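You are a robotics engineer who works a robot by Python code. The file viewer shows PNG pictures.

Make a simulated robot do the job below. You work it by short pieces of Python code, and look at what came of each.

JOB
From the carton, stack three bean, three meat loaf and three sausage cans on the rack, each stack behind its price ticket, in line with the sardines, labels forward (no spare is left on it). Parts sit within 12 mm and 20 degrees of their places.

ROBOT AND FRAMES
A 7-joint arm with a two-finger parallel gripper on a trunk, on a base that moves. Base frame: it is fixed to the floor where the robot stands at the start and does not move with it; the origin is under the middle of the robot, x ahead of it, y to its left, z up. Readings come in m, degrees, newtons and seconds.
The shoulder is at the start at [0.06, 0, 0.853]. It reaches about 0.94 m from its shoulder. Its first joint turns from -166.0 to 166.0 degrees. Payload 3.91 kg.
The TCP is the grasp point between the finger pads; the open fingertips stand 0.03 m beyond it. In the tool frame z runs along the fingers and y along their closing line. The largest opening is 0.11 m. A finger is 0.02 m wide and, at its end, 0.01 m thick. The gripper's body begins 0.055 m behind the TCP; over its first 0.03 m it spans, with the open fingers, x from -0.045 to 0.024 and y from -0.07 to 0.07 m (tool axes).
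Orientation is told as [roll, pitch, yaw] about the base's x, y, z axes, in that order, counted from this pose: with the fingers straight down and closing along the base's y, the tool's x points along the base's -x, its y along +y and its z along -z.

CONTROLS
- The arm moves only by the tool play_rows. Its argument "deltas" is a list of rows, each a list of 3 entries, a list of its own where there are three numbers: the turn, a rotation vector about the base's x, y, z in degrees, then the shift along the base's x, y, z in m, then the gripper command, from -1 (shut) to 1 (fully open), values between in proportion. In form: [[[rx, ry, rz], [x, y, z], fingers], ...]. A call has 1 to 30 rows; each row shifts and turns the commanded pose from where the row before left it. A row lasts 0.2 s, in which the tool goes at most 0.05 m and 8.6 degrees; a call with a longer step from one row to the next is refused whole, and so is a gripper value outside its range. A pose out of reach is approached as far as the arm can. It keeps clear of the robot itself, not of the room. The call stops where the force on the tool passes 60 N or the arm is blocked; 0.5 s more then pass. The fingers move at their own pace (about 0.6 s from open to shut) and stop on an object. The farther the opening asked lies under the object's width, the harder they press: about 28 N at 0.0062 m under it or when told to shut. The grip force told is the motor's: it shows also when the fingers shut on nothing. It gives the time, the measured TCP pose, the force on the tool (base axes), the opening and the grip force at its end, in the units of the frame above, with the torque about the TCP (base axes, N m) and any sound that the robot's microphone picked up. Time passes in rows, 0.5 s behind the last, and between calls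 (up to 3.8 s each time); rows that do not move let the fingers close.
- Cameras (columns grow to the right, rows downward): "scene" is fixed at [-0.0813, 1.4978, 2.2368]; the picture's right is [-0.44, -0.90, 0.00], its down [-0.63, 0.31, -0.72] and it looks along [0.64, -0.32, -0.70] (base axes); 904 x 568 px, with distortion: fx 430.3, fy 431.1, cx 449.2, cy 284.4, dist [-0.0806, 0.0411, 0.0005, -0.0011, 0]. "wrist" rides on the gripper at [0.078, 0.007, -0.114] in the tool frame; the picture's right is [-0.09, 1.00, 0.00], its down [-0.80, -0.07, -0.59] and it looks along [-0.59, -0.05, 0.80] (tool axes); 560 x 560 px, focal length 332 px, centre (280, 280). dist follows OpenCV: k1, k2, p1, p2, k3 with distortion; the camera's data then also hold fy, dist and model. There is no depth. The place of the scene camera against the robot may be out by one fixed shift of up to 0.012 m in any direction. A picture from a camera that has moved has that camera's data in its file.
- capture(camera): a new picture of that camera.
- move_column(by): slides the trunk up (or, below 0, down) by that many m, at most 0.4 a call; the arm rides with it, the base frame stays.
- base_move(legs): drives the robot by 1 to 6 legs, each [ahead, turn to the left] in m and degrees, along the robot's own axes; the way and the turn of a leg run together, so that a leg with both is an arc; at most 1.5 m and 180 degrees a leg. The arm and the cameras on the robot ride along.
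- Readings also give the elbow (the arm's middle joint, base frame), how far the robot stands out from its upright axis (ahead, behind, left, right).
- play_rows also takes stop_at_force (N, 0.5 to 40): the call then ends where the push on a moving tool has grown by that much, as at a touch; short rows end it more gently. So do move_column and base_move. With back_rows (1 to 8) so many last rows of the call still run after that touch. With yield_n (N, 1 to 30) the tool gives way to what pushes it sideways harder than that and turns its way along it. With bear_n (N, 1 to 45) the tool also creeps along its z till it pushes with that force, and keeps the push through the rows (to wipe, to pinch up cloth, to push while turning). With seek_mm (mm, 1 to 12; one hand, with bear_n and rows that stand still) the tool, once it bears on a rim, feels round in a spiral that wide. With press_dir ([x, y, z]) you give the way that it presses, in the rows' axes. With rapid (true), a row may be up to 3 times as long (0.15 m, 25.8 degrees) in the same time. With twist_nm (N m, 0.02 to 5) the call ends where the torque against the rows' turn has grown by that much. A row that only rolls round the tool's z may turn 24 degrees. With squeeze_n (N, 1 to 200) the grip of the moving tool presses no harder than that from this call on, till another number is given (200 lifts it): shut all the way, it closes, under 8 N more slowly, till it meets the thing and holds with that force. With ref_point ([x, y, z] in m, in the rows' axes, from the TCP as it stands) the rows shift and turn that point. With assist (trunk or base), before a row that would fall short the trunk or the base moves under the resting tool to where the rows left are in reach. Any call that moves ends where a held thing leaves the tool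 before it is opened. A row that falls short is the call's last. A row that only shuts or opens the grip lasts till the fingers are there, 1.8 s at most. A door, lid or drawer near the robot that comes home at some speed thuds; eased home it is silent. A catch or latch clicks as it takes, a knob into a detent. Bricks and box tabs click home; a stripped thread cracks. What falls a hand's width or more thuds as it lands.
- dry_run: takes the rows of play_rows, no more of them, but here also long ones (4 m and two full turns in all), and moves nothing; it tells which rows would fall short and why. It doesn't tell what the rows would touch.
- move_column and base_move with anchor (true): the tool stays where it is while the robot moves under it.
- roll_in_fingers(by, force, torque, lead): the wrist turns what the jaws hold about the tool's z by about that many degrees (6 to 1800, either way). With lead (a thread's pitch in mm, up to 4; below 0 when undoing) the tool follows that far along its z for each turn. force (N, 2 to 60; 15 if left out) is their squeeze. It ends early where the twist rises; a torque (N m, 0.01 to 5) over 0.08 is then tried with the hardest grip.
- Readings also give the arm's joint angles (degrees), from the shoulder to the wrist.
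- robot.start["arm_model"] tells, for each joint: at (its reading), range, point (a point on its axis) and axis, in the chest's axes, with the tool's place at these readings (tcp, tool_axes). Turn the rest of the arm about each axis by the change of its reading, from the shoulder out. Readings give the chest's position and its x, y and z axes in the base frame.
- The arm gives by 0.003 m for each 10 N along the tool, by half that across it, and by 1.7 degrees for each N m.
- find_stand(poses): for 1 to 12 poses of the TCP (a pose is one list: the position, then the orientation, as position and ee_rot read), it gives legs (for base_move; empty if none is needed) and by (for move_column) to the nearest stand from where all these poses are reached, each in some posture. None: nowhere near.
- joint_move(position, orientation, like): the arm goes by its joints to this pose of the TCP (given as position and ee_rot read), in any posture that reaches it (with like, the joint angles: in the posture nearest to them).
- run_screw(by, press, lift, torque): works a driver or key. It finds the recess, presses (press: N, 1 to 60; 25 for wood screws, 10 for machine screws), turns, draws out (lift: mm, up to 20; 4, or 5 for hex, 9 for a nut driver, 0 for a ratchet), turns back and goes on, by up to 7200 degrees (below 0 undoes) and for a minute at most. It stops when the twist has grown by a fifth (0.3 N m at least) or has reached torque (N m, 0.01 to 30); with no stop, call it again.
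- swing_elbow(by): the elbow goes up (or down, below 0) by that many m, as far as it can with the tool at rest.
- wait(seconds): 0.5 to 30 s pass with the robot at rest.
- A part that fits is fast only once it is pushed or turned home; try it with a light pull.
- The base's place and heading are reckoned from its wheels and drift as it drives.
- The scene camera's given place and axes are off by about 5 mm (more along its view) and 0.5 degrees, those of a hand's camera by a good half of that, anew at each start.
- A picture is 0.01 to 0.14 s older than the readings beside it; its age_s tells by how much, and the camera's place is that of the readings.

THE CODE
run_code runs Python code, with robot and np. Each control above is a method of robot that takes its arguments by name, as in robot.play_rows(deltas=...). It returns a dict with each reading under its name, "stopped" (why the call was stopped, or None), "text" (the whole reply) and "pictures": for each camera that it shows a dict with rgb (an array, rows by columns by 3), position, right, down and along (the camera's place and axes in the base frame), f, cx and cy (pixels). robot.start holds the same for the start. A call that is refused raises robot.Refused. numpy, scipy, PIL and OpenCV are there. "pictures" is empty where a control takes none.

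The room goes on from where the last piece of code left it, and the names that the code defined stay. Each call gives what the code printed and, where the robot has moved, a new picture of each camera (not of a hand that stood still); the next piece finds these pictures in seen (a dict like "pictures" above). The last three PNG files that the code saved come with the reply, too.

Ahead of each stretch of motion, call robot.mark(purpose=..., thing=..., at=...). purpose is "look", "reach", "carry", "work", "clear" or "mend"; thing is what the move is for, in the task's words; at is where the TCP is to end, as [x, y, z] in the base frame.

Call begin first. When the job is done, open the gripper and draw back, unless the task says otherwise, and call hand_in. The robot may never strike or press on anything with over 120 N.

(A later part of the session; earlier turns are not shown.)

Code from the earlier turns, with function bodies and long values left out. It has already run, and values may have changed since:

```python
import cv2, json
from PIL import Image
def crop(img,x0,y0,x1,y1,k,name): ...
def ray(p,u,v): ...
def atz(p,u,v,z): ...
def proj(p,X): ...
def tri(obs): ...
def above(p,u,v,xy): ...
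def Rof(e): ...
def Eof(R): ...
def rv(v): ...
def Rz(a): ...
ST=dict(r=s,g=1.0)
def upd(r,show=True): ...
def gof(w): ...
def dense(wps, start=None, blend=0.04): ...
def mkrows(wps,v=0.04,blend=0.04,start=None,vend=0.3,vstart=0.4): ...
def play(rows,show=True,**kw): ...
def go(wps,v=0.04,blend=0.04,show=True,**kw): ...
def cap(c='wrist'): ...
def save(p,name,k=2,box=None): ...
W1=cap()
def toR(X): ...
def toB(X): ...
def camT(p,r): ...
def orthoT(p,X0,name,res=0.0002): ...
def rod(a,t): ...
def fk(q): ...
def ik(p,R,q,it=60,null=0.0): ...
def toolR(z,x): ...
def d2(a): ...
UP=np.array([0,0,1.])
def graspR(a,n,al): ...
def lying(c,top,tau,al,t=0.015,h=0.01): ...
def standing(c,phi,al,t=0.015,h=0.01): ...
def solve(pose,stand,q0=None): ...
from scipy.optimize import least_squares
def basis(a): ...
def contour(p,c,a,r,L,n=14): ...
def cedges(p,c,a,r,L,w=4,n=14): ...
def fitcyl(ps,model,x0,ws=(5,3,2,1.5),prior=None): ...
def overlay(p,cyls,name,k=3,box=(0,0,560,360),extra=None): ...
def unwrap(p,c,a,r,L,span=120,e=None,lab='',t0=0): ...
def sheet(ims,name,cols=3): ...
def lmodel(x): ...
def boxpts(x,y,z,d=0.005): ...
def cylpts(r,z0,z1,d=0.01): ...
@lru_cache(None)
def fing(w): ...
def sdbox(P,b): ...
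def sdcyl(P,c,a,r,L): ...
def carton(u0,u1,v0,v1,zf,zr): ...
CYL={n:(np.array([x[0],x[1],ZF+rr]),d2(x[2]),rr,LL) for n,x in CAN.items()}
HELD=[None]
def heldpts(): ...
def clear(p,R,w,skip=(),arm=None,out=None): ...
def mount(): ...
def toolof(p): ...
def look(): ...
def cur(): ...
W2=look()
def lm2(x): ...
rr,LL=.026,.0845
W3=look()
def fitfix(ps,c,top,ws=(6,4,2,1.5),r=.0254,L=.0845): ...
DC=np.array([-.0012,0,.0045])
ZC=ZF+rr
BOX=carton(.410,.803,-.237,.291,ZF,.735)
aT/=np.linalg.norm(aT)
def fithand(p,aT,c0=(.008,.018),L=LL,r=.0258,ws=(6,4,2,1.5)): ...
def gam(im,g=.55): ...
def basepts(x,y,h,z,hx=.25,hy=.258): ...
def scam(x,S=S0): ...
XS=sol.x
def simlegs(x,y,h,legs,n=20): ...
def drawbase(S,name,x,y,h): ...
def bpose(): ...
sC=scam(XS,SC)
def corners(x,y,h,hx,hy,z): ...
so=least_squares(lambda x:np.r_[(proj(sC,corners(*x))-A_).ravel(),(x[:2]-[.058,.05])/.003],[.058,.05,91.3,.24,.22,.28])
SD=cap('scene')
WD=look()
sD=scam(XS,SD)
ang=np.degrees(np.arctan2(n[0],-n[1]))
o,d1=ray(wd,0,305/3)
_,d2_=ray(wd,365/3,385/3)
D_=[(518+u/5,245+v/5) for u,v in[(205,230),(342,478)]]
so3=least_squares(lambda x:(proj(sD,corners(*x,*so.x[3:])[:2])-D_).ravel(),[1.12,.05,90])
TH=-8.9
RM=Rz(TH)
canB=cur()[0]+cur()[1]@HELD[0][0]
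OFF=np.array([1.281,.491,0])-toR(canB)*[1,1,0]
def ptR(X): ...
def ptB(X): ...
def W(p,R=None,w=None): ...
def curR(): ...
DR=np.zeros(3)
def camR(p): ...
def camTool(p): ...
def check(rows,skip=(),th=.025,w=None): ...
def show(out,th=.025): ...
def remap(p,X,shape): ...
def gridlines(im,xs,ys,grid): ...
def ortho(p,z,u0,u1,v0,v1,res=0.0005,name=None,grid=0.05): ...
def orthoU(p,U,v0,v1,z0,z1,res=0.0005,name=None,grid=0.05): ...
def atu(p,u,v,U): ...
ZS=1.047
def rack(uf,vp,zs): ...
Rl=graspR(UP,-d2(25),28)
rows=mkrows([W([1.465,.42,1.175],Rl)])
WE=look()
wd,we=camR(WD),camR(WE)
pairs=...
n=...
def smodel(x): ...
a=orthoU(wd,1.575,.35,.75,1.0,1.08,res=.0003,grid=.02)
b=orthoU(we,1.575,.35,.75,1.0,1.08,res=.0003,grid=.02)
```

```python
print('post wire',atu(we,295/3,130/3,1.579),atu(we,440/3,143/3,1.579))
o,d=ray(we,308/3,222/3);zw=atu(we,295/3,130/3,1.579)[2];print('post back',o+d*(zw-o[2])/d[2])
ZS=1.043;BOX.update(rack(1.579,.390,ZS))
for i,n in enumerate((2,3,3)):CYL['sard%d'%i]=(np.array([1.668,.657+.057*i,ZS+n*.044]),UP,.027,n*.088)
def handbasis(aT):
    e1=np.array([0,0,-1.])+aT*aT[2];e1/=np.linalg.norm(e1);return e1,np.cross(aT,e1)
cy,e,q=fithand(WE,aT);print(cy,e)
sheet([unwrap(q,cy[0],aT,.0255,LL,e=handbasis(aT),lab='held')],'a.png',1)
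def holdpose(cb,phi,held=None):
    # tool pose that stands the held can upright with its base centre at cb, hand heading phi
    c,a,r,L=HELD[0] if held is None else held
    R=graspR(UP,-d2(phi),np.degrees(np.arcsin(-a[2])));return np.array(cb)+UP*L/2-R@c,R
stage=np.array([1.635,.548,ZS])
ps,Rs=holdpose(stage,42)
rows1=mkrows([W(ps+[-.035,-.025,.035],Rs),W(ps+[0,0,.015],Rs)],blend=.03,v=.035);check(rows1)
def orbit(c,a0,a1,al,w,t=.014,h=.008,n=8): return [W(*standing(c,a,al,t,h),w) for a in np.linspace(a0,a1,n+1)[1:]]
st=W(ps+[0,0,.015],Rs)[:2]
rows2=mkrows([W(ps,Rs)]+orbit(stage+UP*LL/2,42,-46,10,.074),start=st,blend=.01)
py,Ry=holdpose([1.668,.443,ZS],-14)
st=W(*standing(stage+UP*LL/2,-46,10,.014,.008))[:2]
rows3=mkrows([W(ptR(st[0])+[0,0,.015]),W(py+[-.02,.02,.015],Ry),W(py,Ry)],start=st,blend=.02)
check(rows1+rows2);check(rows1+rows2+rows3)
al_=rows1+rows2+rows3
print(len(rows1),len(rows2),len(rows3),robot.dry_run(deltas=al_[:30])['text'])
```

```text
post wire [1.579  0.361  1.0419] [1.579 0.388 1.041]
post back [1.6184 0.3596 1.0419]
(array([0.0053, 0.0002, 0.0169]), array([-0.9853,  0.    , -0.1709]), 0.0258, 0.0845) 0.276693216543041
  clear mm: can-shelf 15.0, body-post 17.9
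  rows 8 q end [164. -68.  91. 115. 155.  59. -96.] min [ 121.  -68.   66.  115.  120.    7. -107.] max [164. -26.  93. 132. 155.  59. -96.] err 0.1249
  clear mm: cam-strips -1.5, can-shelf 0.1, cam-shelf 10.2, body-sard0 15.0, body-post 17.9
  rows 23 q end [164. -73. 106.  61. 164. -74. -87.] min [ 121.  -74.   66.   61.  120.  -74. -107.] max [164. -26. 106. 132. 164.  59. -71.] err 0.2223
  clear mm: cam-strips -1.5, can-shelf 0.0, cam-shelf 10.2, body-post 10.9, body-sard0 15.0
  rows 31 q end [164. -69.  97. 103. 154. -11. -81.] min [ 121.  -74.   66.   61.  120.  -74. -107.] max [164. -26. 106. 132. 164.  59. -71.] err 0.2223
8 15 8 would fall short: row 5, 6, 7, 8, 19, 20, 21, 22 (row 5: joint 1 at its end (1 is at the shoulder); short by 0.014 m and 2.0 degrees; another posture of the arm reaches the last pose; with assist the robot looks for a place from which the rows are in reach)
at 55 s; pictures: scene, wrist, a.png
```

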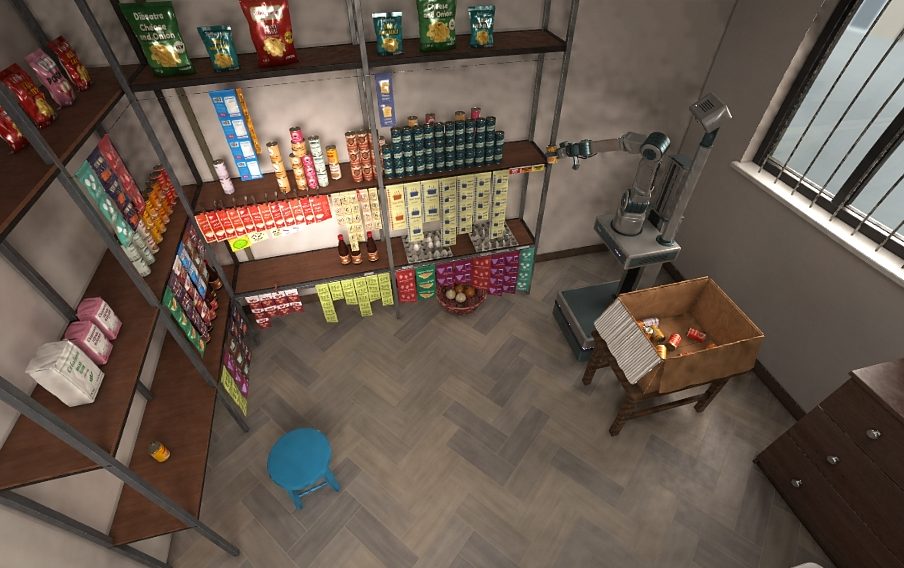

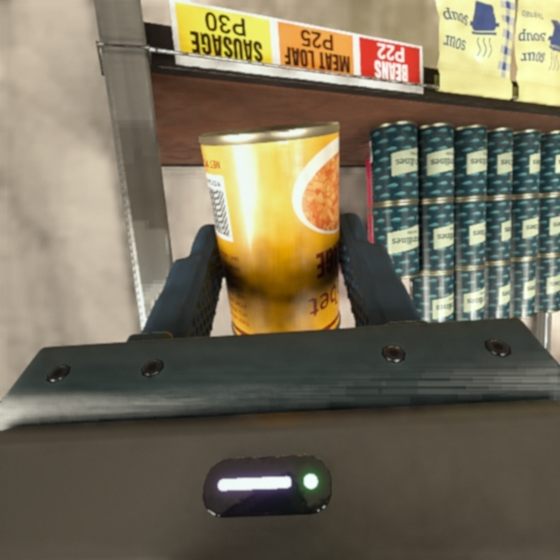

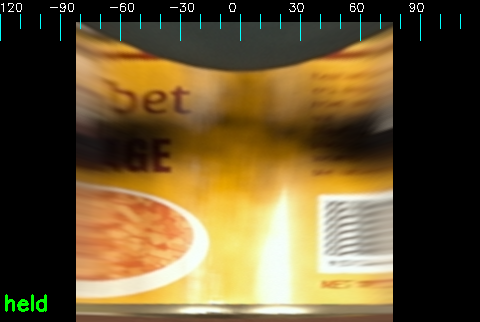

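```python
t_,M_=mount()
CAMP=np.vstack([t_+boxpts((-.016,.016),(-.016,.016),(-.028,.004),.008)@M_.T,boxpts((.02,.085),(-.003,.017),(-.15,-.122),.012)])
def chest():
    r=ST['r'];return np.array(r['chest position']),np.array(r['chest axes']).T
def track(q,p,R,rows,C=None):
    C0,A=chest();C=C0 if C is None else C;qs=[];em=0
    for rot,d,g in rows:
        for i in range(2):
            p=p+np.array(d)/2;R=rv(np.array(rot)/2)@R
            q,e=ik(A.T@(p-C),A.T@R,q,it=14,null=0.02);em=max(em,e);qs.append(q)
    return np.array(qs),em
def jpath(q0,q1,w=.052,th=.06):
    C,A=chest();out={};P=[];tilt=[]
    for t in np.linspace(0,1,25):
        p,R,pts,_=fk(q0+(q1-q0)*t);p=ptR(A@p+C);R=RM.T@A@R;P.append(p);tilt.append(np.degrees(np.arcsin(-R[2,2])))
        clear(p,R,w,(),ptR(pts@A.T+C),out)
    P=np.array(P);show(out,th);print('  tcp range',P.min(0),P.max(0),'pitch',np.round([min(tilt),max(tilt)]))
C,A=chest();qn=np.array(ST['r']['joint angles'])
ppre=ps+[-.095,-.035,.06]
pB,RB,_=W(ppre,Rs)
rows1=mkrows([W(ps+[-.02,-.01,.03],Rs),W(ps+[0,0,.015],Rs)],blend=.03,v=.035,start=(pB,RB))
rows2=mkrows([W(ps,Rs)]+orbit(stage+UP*LL/2,42,-46,16,.074),start=W(ps+[0,0,.015],Rs)[:2],blend=.01)
for seed in([45,10,0,120,0,-40,0],[20,20,-30,120,30,-40,0],[70,10,30,120,-20,-40,0],[0,40,-60,120,90,40,-40]):
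    q1,e=ik(A.T@(pB-C),A.T@RB,seed,it=60);print('q1',q1.round(0),round(e,4))
    qs,em=track(q1,pB,RB,rows1+rows2);print('  end',qs[-1].round(0),qs.min(0).round(0),qs.max(0).round(0),round(em,4));jpath(qn,q1)
```

```text
q1 [ 44.   9.  -0. 128.   2. -37.  -2.] 0.0
  end [ 25.  60. -15.  47. 121. -93. -73.] [ 17.  10. -23.  47.  -6. -93. -73.] [ 49.  60.  -0. 127. 121. -31.   4.] 0.0
  clear mm: fing-post 1.8, can-post 9.9, body-post 41.9
  tcp range [1.4653 0.3887 1.1553] [1.5438 0.5031 1.1893] pitch [10. 29.]
q1 [ 22.  10. -25. 128.  -1. -37.   5.] 0.0001
  end [ 20.  62. -30.  47. 133. -89. -76.] [ -9.  11. -68.  47. -11. -89. -76.] [ 31.  62. -23. 127. 134.  -9.  18.] 0.0
  clear mm: fing-post -5.8, can-post -0.4, body-post 37.0
  tcp range [1.4653 0.3812 1.1553] [1.5501 0.5031 1.1959] pitch [10. 28.]
q1 [ 68.  10.  26. 128.   6. -38.  -9.] 0.0
  end [ 32.  59.   3.  47. 107. -99. -70.] [ 32.  11.   3.  47.   0. -99. -70.] [ 68.  59.  25. 127. 107. -34.  -9.] 0.0
  clear mm: fing-post 7.5, can-post 19.5, body-post 45.2
  tcp range [1.4653 0.3958 1.1553] [1.5395 0.5031 1.1771] pitch [10. 30.]
q1 [ -23.   48.  -92.  128.  150.   51. -112.] 0.0
  end [ 17.  64. -39.  47. 140. -86. -79.] [ -22.   49.  -91.   47.  137.  -86. -111.] [ 17.  64. -39. 127. 156.  54. -75.] 0.0
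  clear mm: fing-shelf -20.0, can-shelf -19.4, body-post -5.0, fing-post -2.4, can-post 7.9, body-shelf 8.3, wrist-post 57.8
  tcp range [1.4653 0.412  1.006 ] [1.571  0.5031 1.1901] pitch [10. 33.]
at 55 s; pictures: none, as the robot has not moved
```

```python
SH=ptR(C+A@[.06,0,0])[:2];print('shoulder',SH)
def pol(ang,rad,z): return np.r_[SH+rad*d2(ang)[:2],z]
def radial(ang,pitch): return graspR(UP,-d2(ang),pitch)
ppre=np.array([1.495,.515,1.15]);Rpre=radial(38,12)
pB,RB,_=W(ppre,Rpre)
rows1=mkrows([W(ps+[-.03,-.005,.03],Rs),W(ps+[0,0,.015],Rs)],blend=.03,v=.035,start=(pB,RB))
held2=(np.array([.008*np.cos(np.radians(16)),0,.016+.008*np.sin(np.radians(16))]),np.array([-np.cos(np.radians(16)),0,-np.sin(np.radians(16))]),rr,LL)
py,Ry=holdpose([1.668,.443,ZS],-14,held2)
st=W(*standing(stage+UP*LL/2,-46,16,.014,.008))[:2]
rows3=mkrows([W(ptR(st[0])+[0,0,.015]),W(py+[-.02,.02,.015],Ry),W(py,Ry)],start=st,blend=.02)
pS1,RS1=lying([.578,.107,ZC],145.6,20,12)
rows4=mkrows([W(py-d2(-14)*.08,Ry),W(pol(55,.56,1.1),radial(50,20)),W(pol(95,.50,1.03),radial(95,55)),W(pol(135,.50,.98),radial(130,75)),W(pol(172,.53,.92),RS1)],start=W(py,Ry)[:2],blend=.08,v=.048)
for seed in([45,10,0,120,0,-40,0],[70,10,30,120,-20,-40,0],[20,20,-30,120,30,-40,0]):
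    q1,e=ik(A.T@(pB-C),A.T@RB,seed,it=60);print('q1',q1.round(0),round(e,4));jpath(qn,q1,th=.09)
    qs,em=track(q1,pB,RB,rows1+rows2+rows3);print('  placed',qs[-1].round(0),qs.min(0).round(0),qs.max(0).round(0),round(em,4))
    qs,em=track(qs[-1],*W(py,Ry)[:2],rows4);print(qs[::6].round(0),round(em,4))
```

```text
shoulder [1.1149 0.1169]
q1 [ 38.   8.   0. 130.  22. -37. -15.] 0.0
  clear mm: fing-post 33.5, can-post 41.5, body-post 75.0
  tcp range [1.4649 0.402  1.15  ] [1.5102 0.515  1.184 ] pitch [12. 29.]
  placed [ 29.  32. -16. 101.  88. -51. -50.] [ 19.   9. -21.  47.  -5. -94. -73.] [ 50.  60.   0. 129. 120. -31.   4.] 0.0
[[ 28.  31. -16. 102.  88. -53. -49.]
 [ 20.  23. -13. 115.  80. -52. -43.]
 [ 20.  16. -10. 125.  55. -41. -32.]
 [ 25.  11.  -4. 129.  22. -31. -15.]
 [ 19.   6.   2. 133.  18. -17. -18.]
 [-19.   7. -23. 130.  53.  -0. -52.]
 [-57.  14. -49. 126.  39.  15. -35.]
 [-74.  18. -50. 124.  30.  23. -23.]
 [-81.  24. -42. 116.  28.  34. -19.]
 [-85.  28. -32. 110.  31.  45. -15.]
 [-87.  35. -22. 102.  36.  55. -12.]] 0.0001
q1 [ 62.   8.  26. 130.  25. -38. -20.] 0.0
  clear mm: fing-post 38.9, can-post 47.9
  tcp range [1.4653 0.4066 1.15  ] [1.5068 0.515  1.1753] pitch [12. 30.]
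  placed [ 42.  31.   1. 101.  83. -59. -50.] [ 32.  10.   1.  47.   1. -99. -70.] [ 69.  59.  26. 129. 106. -35. -11.] 0.0
[[  41.   30.    2.  102.   83.  -60.  -50.]
 [  35.   22.    5.  115.   77.  -58.  -45.]
 [  36.   16.    8.  125.   55.  -44.  -36.]
 [  40.   12.   13.  129.   26.  -32.  -21.]
 [  34.    7.   18.  133.   23.  -18.  -24.]
 [  -7.    7.  -10.  130.   82.   -2.  -82.]
 [  26.   13.   44.  126.  137.  -16. -139.]
 [  19.   20.   57.  124.  132.  -29. -133.]
 [   4.   34.   65.  116.  128.  -44. -130.]
 [  -9.   48.   71.  110.  130.  -55. -127.]
 [ -24.   62.   75.  102.  132.  -62. -125.]] 0.0002
q1 [ 12.   8. -27. 130.  18. -36.  -9.] 0.0
  clear mm: fing-post 26.2, can-post 32.2, body-post 68.7
  tcp range [1.4645 0.3966 1.15  ] [1.5158 0.515  1.1926] pitch [12. 28.]
  placed [ 16.  35. -33. 101.  94. -43. -50.] [ -9.  10. -68.  47. -11. -89. -76.] [ 31.  62. -23. 129. 134. -10.  18.] 0.0
[[ 15.  34. -33. 102.  94. -45. -49.]
 [  5.  25. -31. 115.  83. -46. -42.]
 [  5.  17. -28. 125.  53. -37. -27.]
 [ 11.  12. -19. 129.  18. -30.  -9.]
 [  5.   7. -13. 133.  14. -16. -13.]
 [-20.   7. -24. 130.  32.  -0. -32.]
 [-45.  12. -35. 126.  25.  13. -22.]
 [-62.  15. -35. 124.  16.  21. -11.]
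 [-69.  21. -27. 116.  16.  31.  -8.]
 [-73.  26. -17. 110.  21.  42.  -6.]
 [-76.  33.  -8. 102.  27.  51.  -5.]] 0.0
at 55 s; pictures: none, as the robot has not moved
```

```python
q1,e=ik(A.T@(pB-C),A.T@RB,[45,10,0,120,0,-40,0],it=60)
robot.mark(purpose="carry",thing="sausage can",at=ptB(ps).tolist())
r=upd(robot.joint_move(position=pB.tolist(),orientation=Eof(RB).tolist(),like=q1.tolist()))
WF=look();print(curR()[0]-ppre);save(WF,'a.png',3,(0,0,560,360))
```

```text
Traceback (most recent call last):
  File "code36", line 4, in <module>
    r=upd(robot.joint_move(position=pB.tolist(),orientation=Eof(RB).tolist(),like=q1.tolist()))
          ~~~~~~~~~~~~~~~~^^^^^^^^^^^^^^^^^^^^^^^^^^^^^^^^^^^^^^^^^^^^^^^^^^^^^^^^^^^^^^^^^^^^
Refused: it found no way there; nothing moved
at 55 s; pictures: scene, wrist
```

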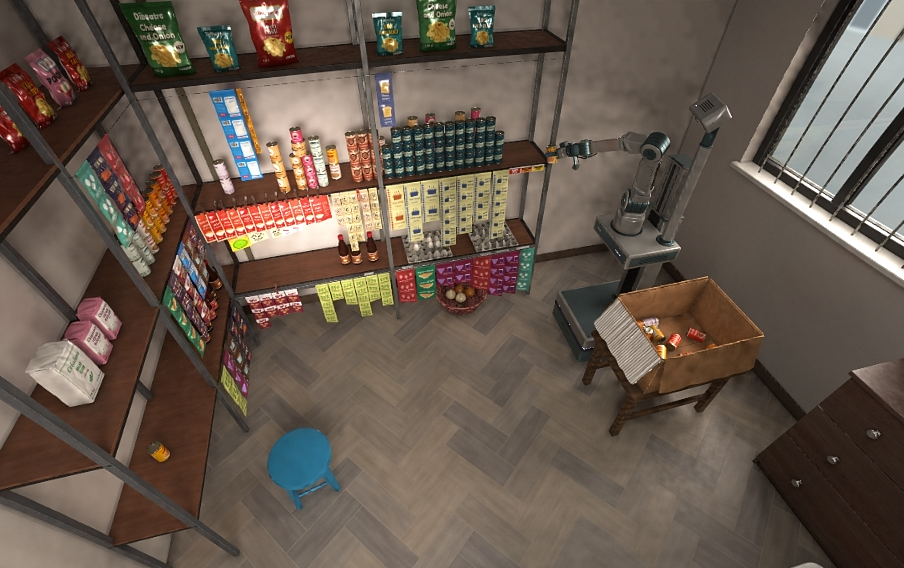

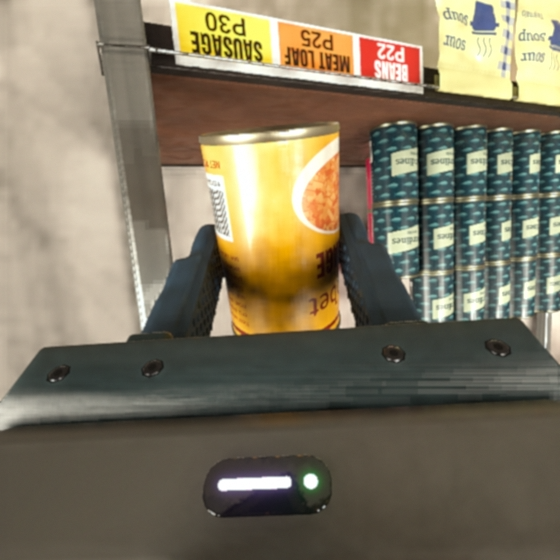

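```python
print(Eof(RB),pB)
def swing(q,stop=None,n=200,sgn=1):
    p,R,_,_=fk(q);out=[q]
    for i in range(n):
        pp,RR,pts,axs=fk(q);J=np.vstack([np.cross(axs,pp-pts).T,axs.T]);v=np.linalg.svd(J)[2][-1]
        dz=fk(q+v*.5)[2][3][2]-pts[3][2]
        if abs(dz)<2e-5:break
        q,_=ik(p,R,q+np.sign(dz)*sgn*v*2,it=5);out.append(q)
        if len(out)>2 and np.abs(out[-1]-out[-3]).max()<.5:break
    return np.array(out)
sw=swing(qn);print(sw[::max(1,len(sw)//10)].round(0),[round(fk(q)[2][3][2],3) for q in sw[::max(1,len(sw)//10)]])
p,R=cur()
rowsA=mkrows([W(ppre,Rpre),W(ps+[-.03,-.005,.03],Rs),W(ps+[0,0,.015],Rs)],blend=.03,v=.035)
qs,em=track(sw[-1],p,R,rowsA+rows2+rows3);print(qs[::5].round(0),em)
```

```text
[  0.  -78.   29.1] [1.5804 0.2215 1.15  ]
[[ 114.  -24.   62.  132.  120.    3.  -98.]
 [ 113.  -23.   61.  132.  123.    2. -101.]
 [ 113.  -23.   61.  132.  126.    2. -104.]
 [ 113.  -23.   61.  132.  129.    2. -107.]
 [ 113.  -23.   61.  132.  131.    2. -109.]
 [ 113.  -23.   61.  132.  134.    2. -112.]
 [ 113.  -23.   61.  132.  137.    2. -115.]
 [ 112.  -23.   61.  132.  140.    2. -118.]
 [ 112.  -23.   61.  132.  143.    2. -121.]
 [ 112.  -22.   61.  132.  145.    2. -124.]
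 [ 112.  -22.   61.  132.  148.    2. -126.]
 [ 112.  -22.   61.  132.  151.    1. -129.]] [np.float64(0.355), np.float64(0.356), np.float64(0.356), np.float64(0.357), np.float64(0.357), np.float64(0.357), np.float64(0.358), np.float64(0.358), np.float64(0.358), np.float64(0.358), np.float64(0.358), np.float64(0.359)]
[[ 115.  -23.   64.  132.  150.    4. -128.]
 [ 137.  -35.   81.  132.  148.   25. -118.]
 [ 157.  -48.   92.  126.  153.   45. -113.]
 [ 164.  -60.   93.  117.  153.   55. -102.]
 [ 164.  -70.   91.  115.  155.   59.  -95.]
 [ 164.  -68.   91.  111.  145.   42.  -85.]
 [ 164.  -67.   94.  106.  134.   16.  -69.]
 [ 164.  -56.  110.   97.  134.  -16.  -73.]
 [ 164.  -65.  105.   84.  164.  -37.  -93.]
 [ 164.  -68.  108.   70.  164.  -59.  -90.]
 [ 164.  -69.  110.   62.  164.  -73.  -88.]
 [ 164.  -67.  107.   69.  164.  -64.  -90.]
 [ 164.  -63.  103.   89.  164.  -36.  -94.]
 [ 164.  -61.  100.  101.  162.  -16.  -95.]] 0.230854682603475
at 55 s; pictures: none, as the robot has not moved
```

```python
def swing(q,n=400,sgn=1):
    p,R,_,_=fk(q);out=[q]
    for i in range(n):
        pp,RR,pts,axs=fk(q);J=np.vstack([np.cross(axs,pp-pts).T,axs.T]);v=np.linalg.svd(J)[2][-1]
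        dz=fk(q+v*.5)[2][3][2]-fk(q-v*.5)[2][3][2]
        if abs(dz)<2e-5:break
        q,_=ik(p,R,q+np.sign(dz)*sgn*v*2,it=5);out.append(q)
        if len(out)>2 and np.abs(out[-1]-out[-3]).max()<.5:break
    return np.array(out)
for P1,hd,pt in(([1.47,.46,1.14],30,40),([1.48,.48,1.13],35,38),([1.47,.45,1.16],32,36)):
    r0=mkrows([W(P1,radial(hd,pt))]);qs,em=track(qn,p,R,r0);sw=swing(qs[-1]);print(len(r0),qs[-1].round(0),sw[-1].round(0),round(fk(sw[-1])[2][3][2]-fk(sw[0])[2][3][2],3))
    st=W(P1,radial(hd,pt))[:2]
    rowsA=mkrows([W(ps+[-.05,-.015,.04],Rs),W(ps+[0,0,.015],Rs)],blend=.03,v=.035,start=st)
    qs,em=track(sw[-1],*st,rowsA+rows2+rows3);print(qs[:len(rowsA)*2:2].round(0),qs[-1].round(0),qs.min(0).round(0),qs.max(0).round(0),round(em,4))
```

```text
4 [  92.   -2.   54.  124.  121.  -16. -108.] [  92.   -2.   54.  124.  121.  -16. -108.] 0.0
[[  93.   -1.   54.  125.  113.  -15. -101.]
 [  92.    2.   53.  125.   91.  -15.  -81.]
 [  91.    5.   53.  125.   64.  -17.  -58.]
 [  93.   11.   55.  125.   44.  -23.  -43.]
 [  94.   17.   57.  124.   32.  -30.  -37.]
 [  94.   23.   57.  122.   22.  -36.  -35.]
 [  93.   29.   56.  119.   15.  -40.  -34.]
 [  92.   33.   54.  116.   12.  -40.  -35.]
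 [  90.   35.   53.  114.   11.  -40.  -35.]] [ 55.  32.  19. 101.  78. -66. -52.] [  39.   -1.   19.   47.   11. -106. -101.] [ 94.  61.  57. 125. 113. -15. -34.] 0.0
4 [ 153.   -5.  111.  124.  120.   -7. -109.] [ 164.   -4.  124.  124.  112.   -9. -102.] 0.001
[[159.  -5. 117. 124. 103.  -6. -92.]
 [164.  -7. 122. 124.  46.  -5. -36.]
 [164. -11. 120. 124.  -2. -10.  13.]
 [164. -18. 114. 124. -22. -20.  36.]
 [164. -28. 108. 123. -28. -31.  48.]
 [164. -40. 102. 121. -29. -43.  59.]
 [164. -53.  97. 119. -28. -52.  70.]
 [164. -61.  94. 117. -26. -56.  78.]
 [164. -66.  92. 115. -26. -59.  82.]] [164. -68.  95. 102.  13.  13.  58.] [157. -80.  90.  60. -43. -59. -92.] [164.  -5. 122. 124. 103.  75. 105.] 0.2172
4 [  84.   -6.   42.  126.  122.  -10. -110.] [  71.   -5.   30.  126.  117.  -12. -106.] 0.001
[[ 73.  -4.  32. 126. 106. -11. -96.]
 [ 74.  -2.  33. 126.  76. -11. -68.]
 [ 73.   2.  32. 126.  46. -15. -40.]
 [ 75.   7.  34. 125.  28. -21. -26.]
 [ 77.  12.  35. 124.  18. -29. -20.]
 [ 77.  18.  35. 122.  11. -35. -18.]
 [ 77.  23.  35. 119.   7. -38. -18.]
 [ 77.  26.  34. 116.   5. -38. -18.]
 [ 76.  28.  33. 114.   4. -38. -18.]] [ 46.  31.   8. 101.  81. -61. -51.] [  35.   -4.    8.   47.    4. -101.  -96.] [ 77.  60.  35. 126. 106. -11. -17.] 0.0
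at 55 s; pictures: none, as the robot has not moved
```

```python
cands={}
for P1,hd,pt in(([1.47,.46,1.14],30,40),([1.475,.45,1.15],30,38),([1.49,.46,1.15],32,38),([1.49,.45,1.14],33,36)):
    rA=mkrows([W(P1,radial(hd,pt)),W(ps+[-.05,-.015,.04],Rs),W(ps+[0,0,.015],Rs)],blend=.02,v=.035)
    qs,em=track(qn,p,R,rA+rows2);print(P1,len(rA),qs[len(rA)*2-1].round(0),qs.min(0).round(0),qs.max(0).round(0),round(em,4))
    print(robot.dry_run(deltas=(rA+rows2)[:30])['text']);cands[len(cands)]=rA
check(cands[0],th=.05)
```

```text
[1.47, 0.46, 1.14] 11 [ 93.  39.  58. 113.  13. -40. -41.] [  40.  -20.   25.   47.   13. -107.  -99.] [112.  61.  65. 131. 118.  -0. -40.] 0.0
every row is in reach
[1.475, 0.45, 1.15] 11 [ 94.  40.  59. 113.  14. -40. -43.] [  40.  -21.   25.   47.   14. -107. -100.] [112.  61.  67. 131. 118.   0. -42.] 0.0
every row is in reach
[1.49, 0.46, 1.15] 11 [ 95.  40.  60. 113.  14. -41. -44.] [  40.  -21.   26.   47.   14. -107.  -99.] [113.  61.  68. 131. 118.   0. -43.] 0.0
every row is in reach
[1.49, 0.45, 1.14] 10 [164. -68.  91. 115. 155.  59. -96.] [ 114.  -71.   63.   61.  110.  -74. -108.] [164. -13. 110. 131. 164.  59. -63.] 0.2309
would fall short: row 7, 8, 9, 10, 22, 23, 24, 25 (row 7: joint 1 at its end (1 is at the shoulder); short by 0.011 m and 2.0 degrees; another posture of the arm reaches the last pose; with assist the robot looks for a place from which the rows are in reach)
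  clear mm: can-shelf 15.0, body-post 19.3, cam-shelf 35.5, wrist-post 38.2
  rows 11 q end [ 93.  39.  58. 113.  13. -40. -41.] min [ 93. -20.  58. 113.  13. -41. -99.] max [112.  39.  65. 131. 118.  -0. -40.] err 0.0
at 55 s; pictures: scene, wrist
```

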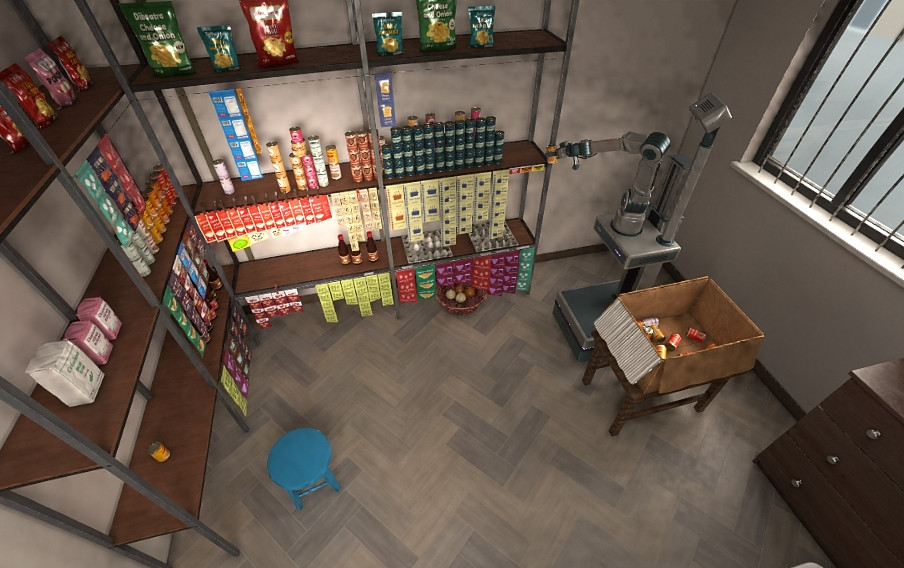

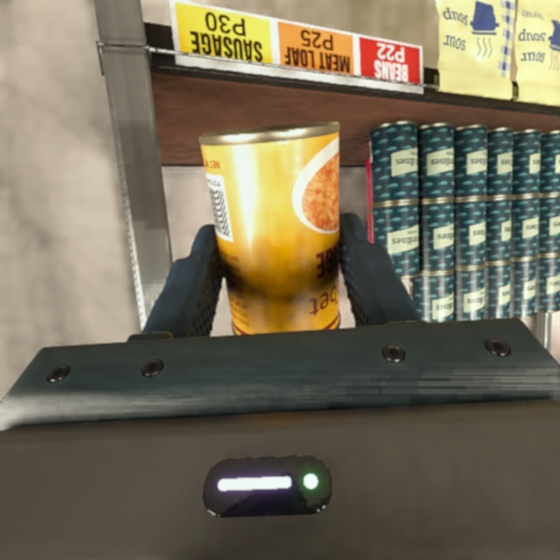

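```python
rA=mkrows([W([1.47,.46,1.14],radial(30,41)),W(ps+[-.085,-.035,.045],radial(38,20))],blend=.02,v=.035);check(rA,th=.05)
print(robot.dry_run(deltas=rA)['text'])
play(rA);WF=look();save(WF,'a.png',3,(0,0,560,360))
```

```text
clear mm: can-shelf 40.5
  rows 8 q end [ 95.  16.  58. 123.  34. -29. -40.] min [  93.  -20.   54.  123.   34.  -29. -107.] max [111.  16.  61. 131. 120.  -0. -40.] err 0.0
every row is in reach
{'stopped': None, 'time': 57.7, 'position': [1.6213, 0.2035, 1.138], 'ee_rot': [0.4, -70.1, 28.8], 'ft_force': [-0.2, -0.1, -2.2], 'moment': [0.01, 0.03, 0.03], 'opening': 0.052, 'gripper_force': 28.2, 'joint angles': [103.6, 22.8, 70.5, 123.8, 39.2, -34.5, -49.9], 'elbow': [1.3, -0.1464, 1.3972]}
at 58 s; pictures: scene, wrist, a.png
```

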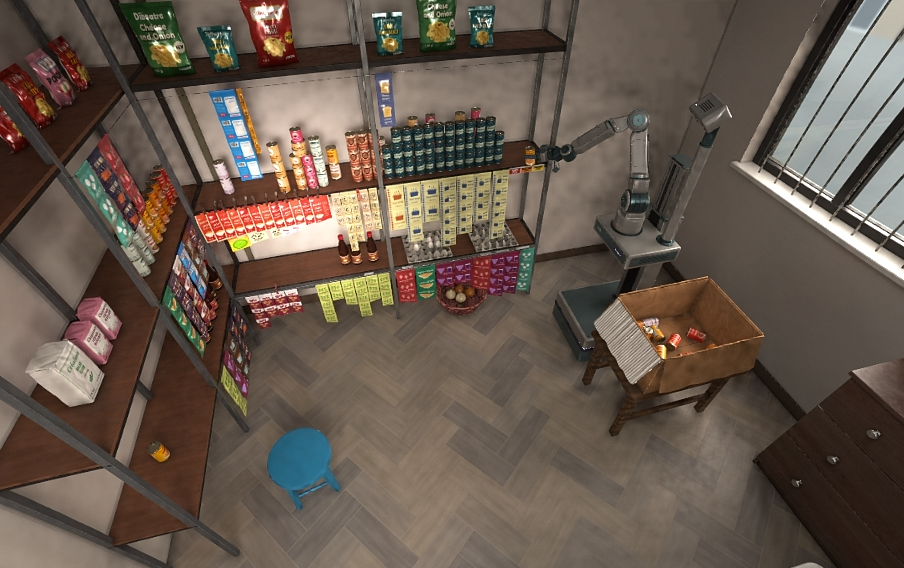

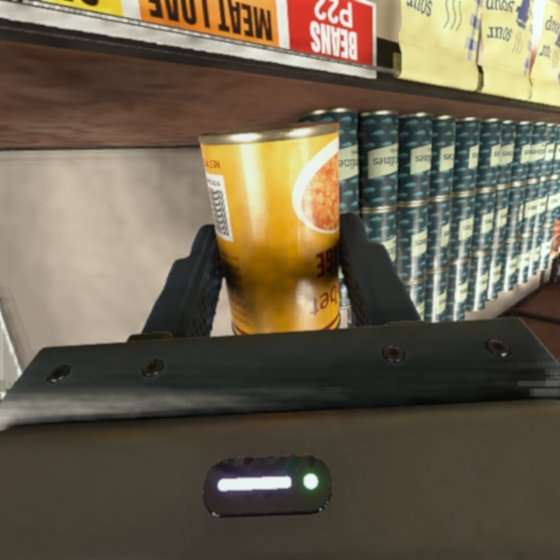

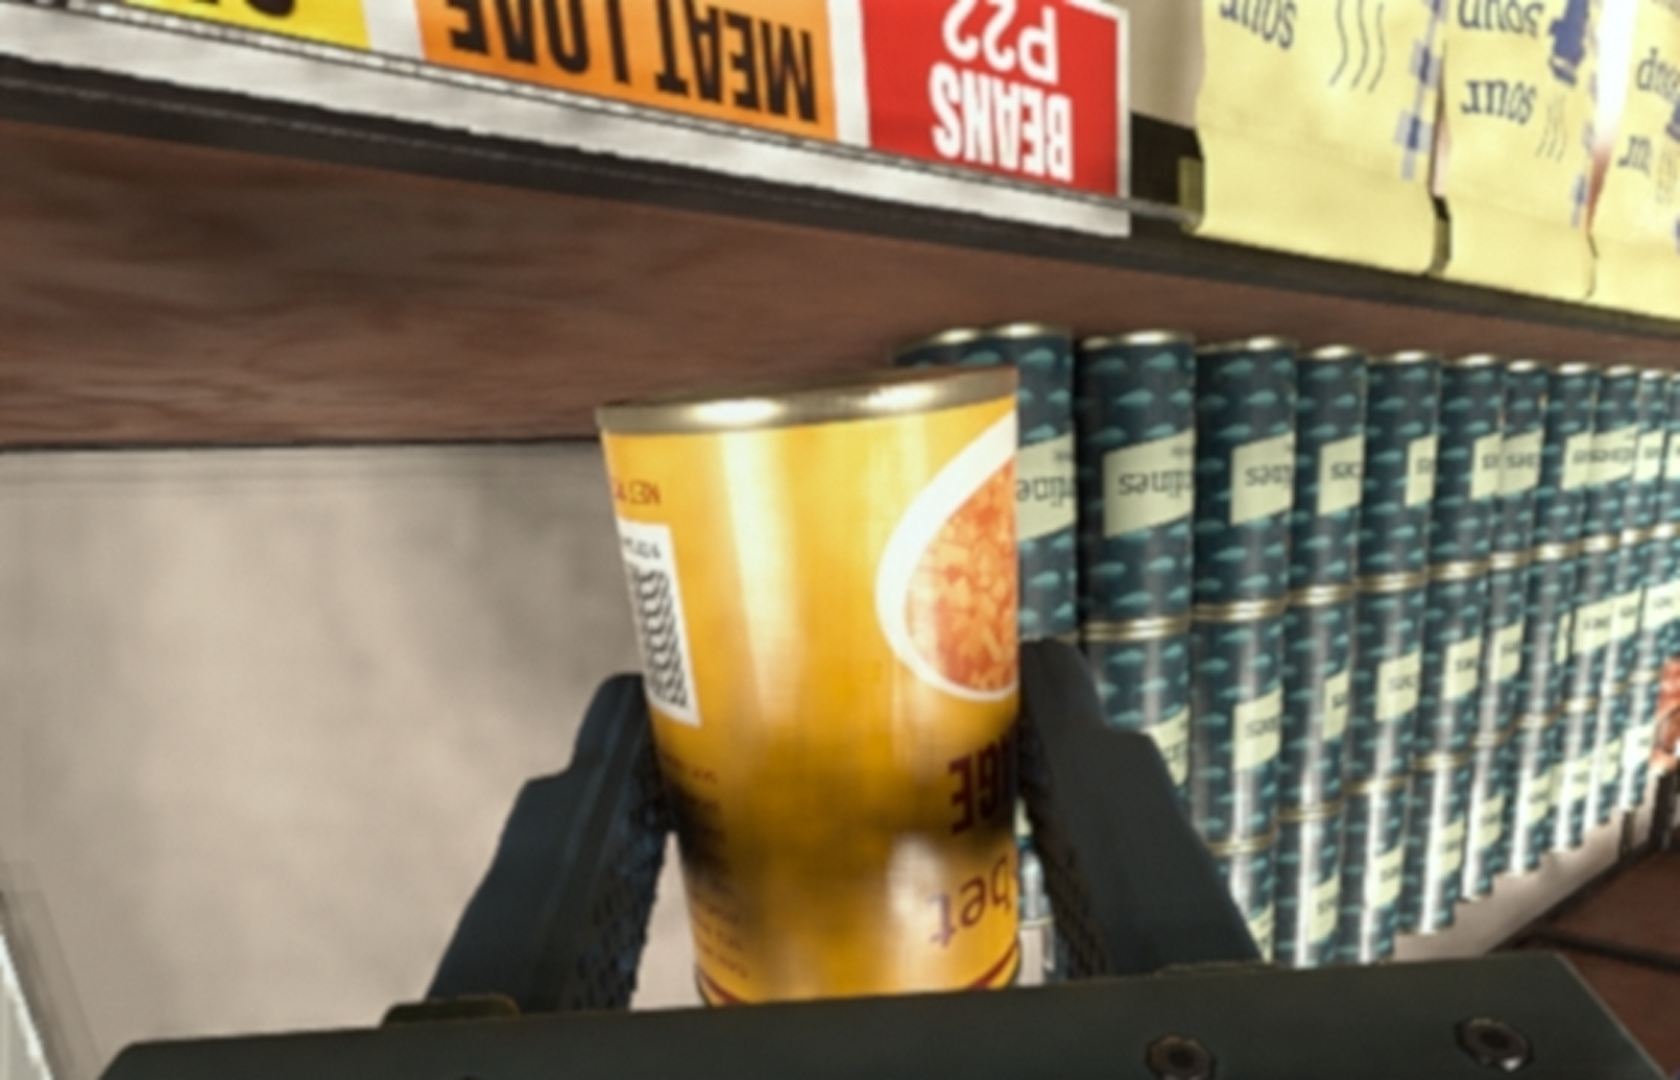

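```python
wf=camR(WF)
P3=dict(r2=[(357,395),(1260,143),(1117,22)],r3=[(364,473),(1260,250),(1117,197)],tk=[(378,491),(1271,281),(1130,237)],tk2=[(366,388),(1269,138),(1128,8)],s2a=[(445,600),(1280,460),(1104,455)],s2b=[(452,655),(1282,527),(1107,538)],s3a=[(549,605),(1400,461),(1232,458)],s3b=[(554,654),(1401,524),(1233,525)],o=[(172,444),(1062,226),(837,140)])
for n,v in P3.items():print(n,*tri([(w,a/3,b/3) for w,(a,b) in zip((wd,we,wf),v)]))
a=orthoU(wf,1.581,.35,.75,1.0,1.08,res=.0003,grid=.02);b=orthoU(we,1.581,.35,.75,1.0,1.08,res=.0003,grid=.02)
Image.fromarray(np.vstack([a,b])).save('a.png')
a=ortho(wf,1.043,1.56,1.72,.35,.9,res=.0004,grid=.02);b=ortho(we,1.043,1.56,1.72,.35,.9,res=.0004,grid=.02);c=ortho(wd,1.043,1.56,1.72,.35,.9,res=.0004,grid=.02)
Image.fromarray(np.vstack([a,b,c])).save('b.png')
```

```text
r2 [1.5792 0.6133 1.0127] [array([0. , 0.5]), array([ 1.2, -1.1]), array([-1.6,  0.3])]
r3 [1.5766 0.6099 1.0431] [array([-0.1,  0.4]), array([ 1.2, -0.7]), array([-1.4, -0.1])]
tk [1.5793 0.6167 1.0491] [array([0.2, 0.8]), array([ 1.3, -1.7]), array([-1.8,  0.5])]
tk2 [1.5816 0.6193 1.0087] [array([0.2, 0.8]), array([ 1.3, -2. ]), array([-1.9,  1. ])]
s2a [1.6424 0.6853 1.0837] [array([0.1, 1.8]), array([ 0.9, -1.4]), array([-0.7, -1.4])]
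s2b [1.6414 0.6847 1.1091] [array([0.1, 0.7]), array([ 0.9, -1.1]), array([-0.9,  0.2])]
s3a [1.6391 0.7465 1.0849] [array([-0.4,  1.9]), array([ 1.3, -0.6]), array([-0.3, -2.8])]
s3b [1.6392 0.747  1.1091] [array([-0.1,  0.5]), array([ 1.1, -1. ]), array([-1. ,  0.1])]
o [1.5778 0.5424 1.0422] [array([0.2, 0.2]), array([ 1.1, -1.1]), array([-1.9,  1.2])]
at 58 s; pictures: a.png, b.png
```

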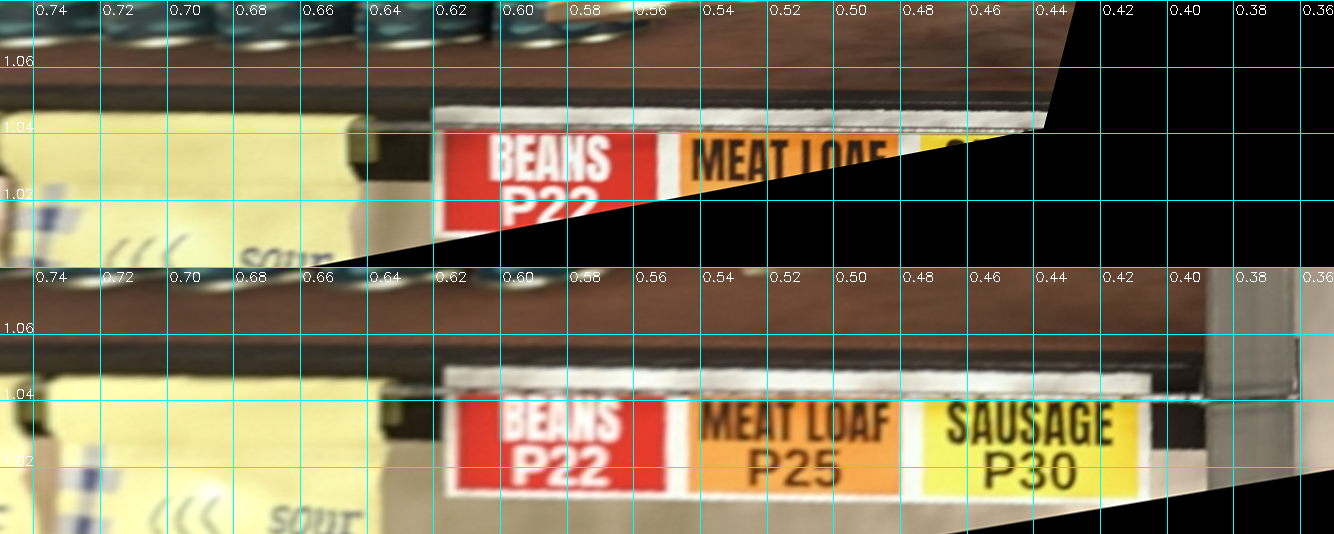

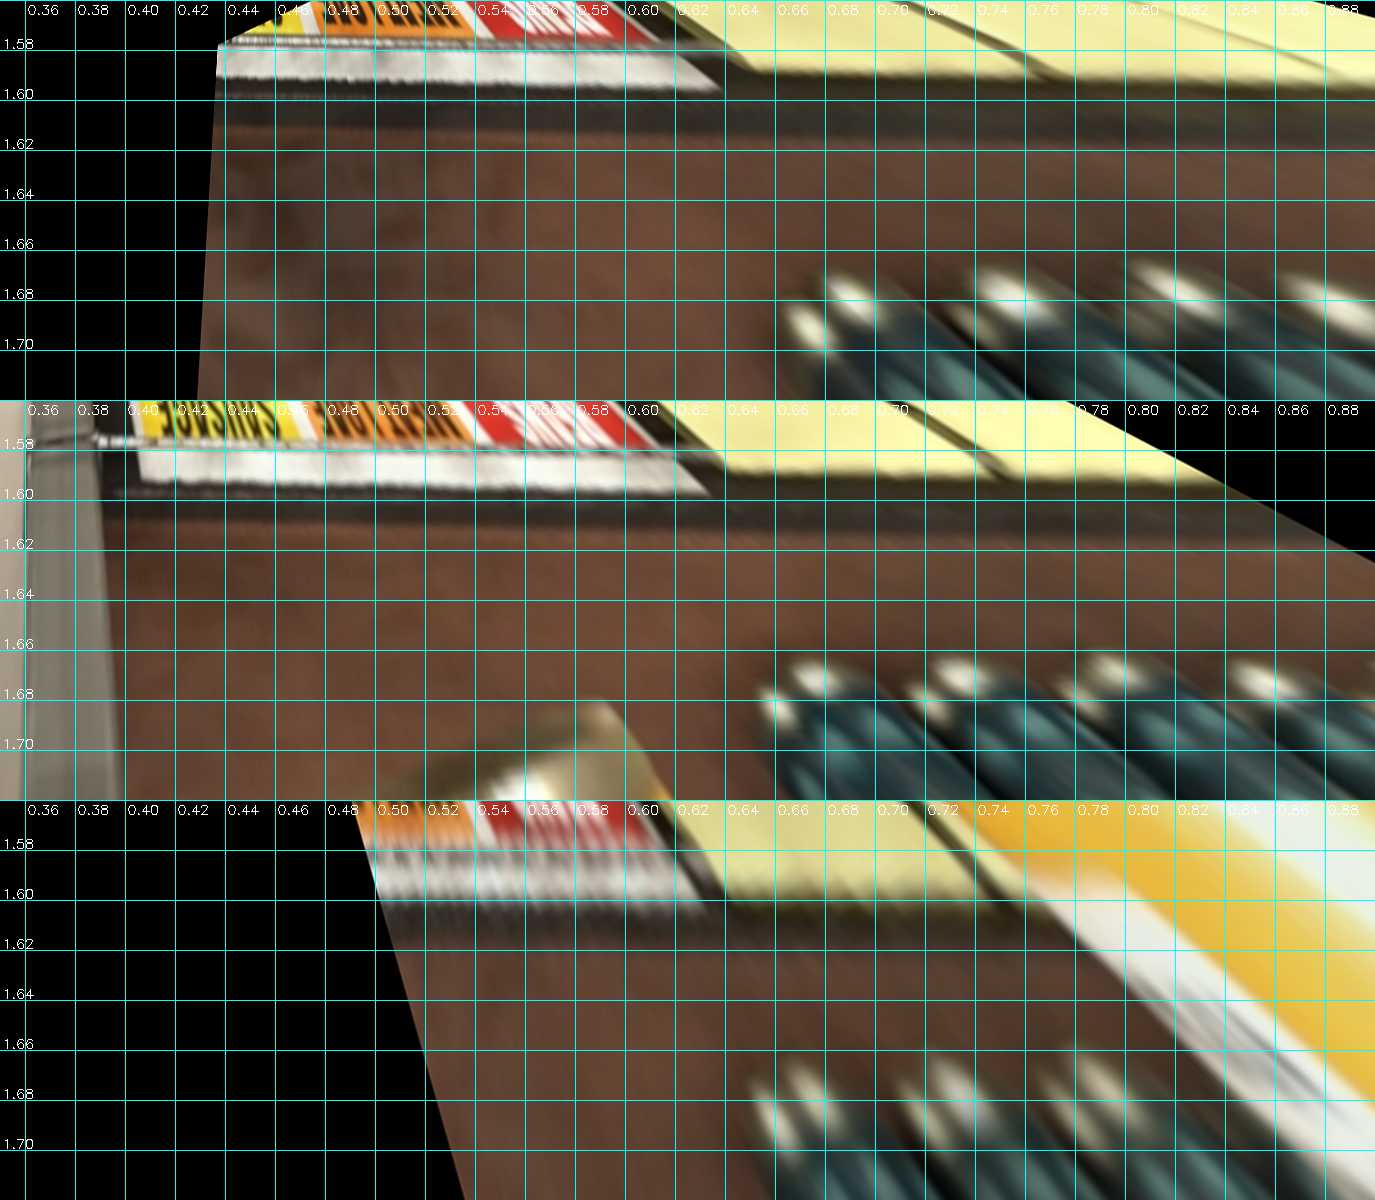

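```python
ZS=1.052;BOX.update(rack(1.577,.389,ZS))
for i,n in enumerate((2,3,3)):CYL['sard%d'%i]=(np.array([1.664,.652+.057*i,ZS+n*.044]),UP,.027,n*.088)
HELD[0]=(np.array([.0064,0,.0166]),aT,rr,LL)
stage=np.array([1.636,.546,ZS]);ps,Rs=holdpose(stage,42)
rB=mkrows([W(ps+[-.03,-.012,.025],Rs),W(ps+[0,0,.008],Rs)],blend=.015,v=.03);check(rB,th=.03)
play(rB,False);WG=look();print(curR()[0]-ps,Eof(cur()[1]),Eof(RM@Rs))
def setdown(maxd=.016,f=2.5,step=.001):
    p0=curR()[0];r=play([[[0,0,0],[0,0,-step],-1]]*int(round(maxd/step)),show=False,stop_at_force=f)
    w=look();p,R=curR();c,a,_,L=HELD[0];b=p+R@(c-a*L/2)
    print('stop:',r['stopped'],'F',r['ft_force'],'M',r['moment'],'down',round(p0[2]-p[2],4),'base',b,'axis',R@a);return w,b
WH,b=setdown();save(WH,'a.png',3,(0,0,560,360))
```

```text
clear mm: can-shelf 8.0, body-post 16.9
  rows 6 q end [ 96.  41.  62. 113.  14. -41. -46.] min [ 96.  24.  62. 113.  14. -41. -49.] max [103.  41.  70. 123.  37. -35. -46.] err 0.0
[0.0016 0.0003 0.0079] [ -1.8837 -80.184   34.8871] [ -0.    -80.159  33.1  ]
time: 62.1
position: [1.7122, 0.2194, 1.1031]
ee_rot: [-1.0, -80.4, 33.9]
ft_force: [0.6, -0.4, -0.5]
moment: [0.03, 0.05, -0.01]
opening: 0.052
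gripper_force: 28.4
joint angles: [97.8, 44.6, 64.8, 113.1, 15.0, -42.5, -50.0]
elbow: [1.4183, -0.1689, 1.3125]
joints allow a turn about the tool's z of: [310.0, -310.0]
trunk travel left (down, up): [-0.498, 0.112]
robot x, y, heading: [1.1297, -0.1702, 79.1]
stands out: [0.541, 0.257, 0.258, 0.546]
chest position: [1.132, -0.1704, 1.0518]
chest axes: [[0.1857, 0.9826, 0.0], [-0.9826, 0.1857, 0.0001], [0.0001, -0.0001, 1.0]]
stops so far: 1
stopped in row 11: the force on the tool changed by as much as was asked; the commanded pose now lies on the row's line, as far along as the tool got
stop: stopped in row 11: the force on the tool changed by as much as was asked; the commanded pose now lies on the row's line, as far along as the tool got F [0.6, -0.4, -0.5] M [0.03, 0.05, -0.01] down 0.0076 base [1.6375 0.5461 1.0524] axis [-0.0024  0.0008  1.    ]
at 62 s; pictures: scene, wrist, a.png
```

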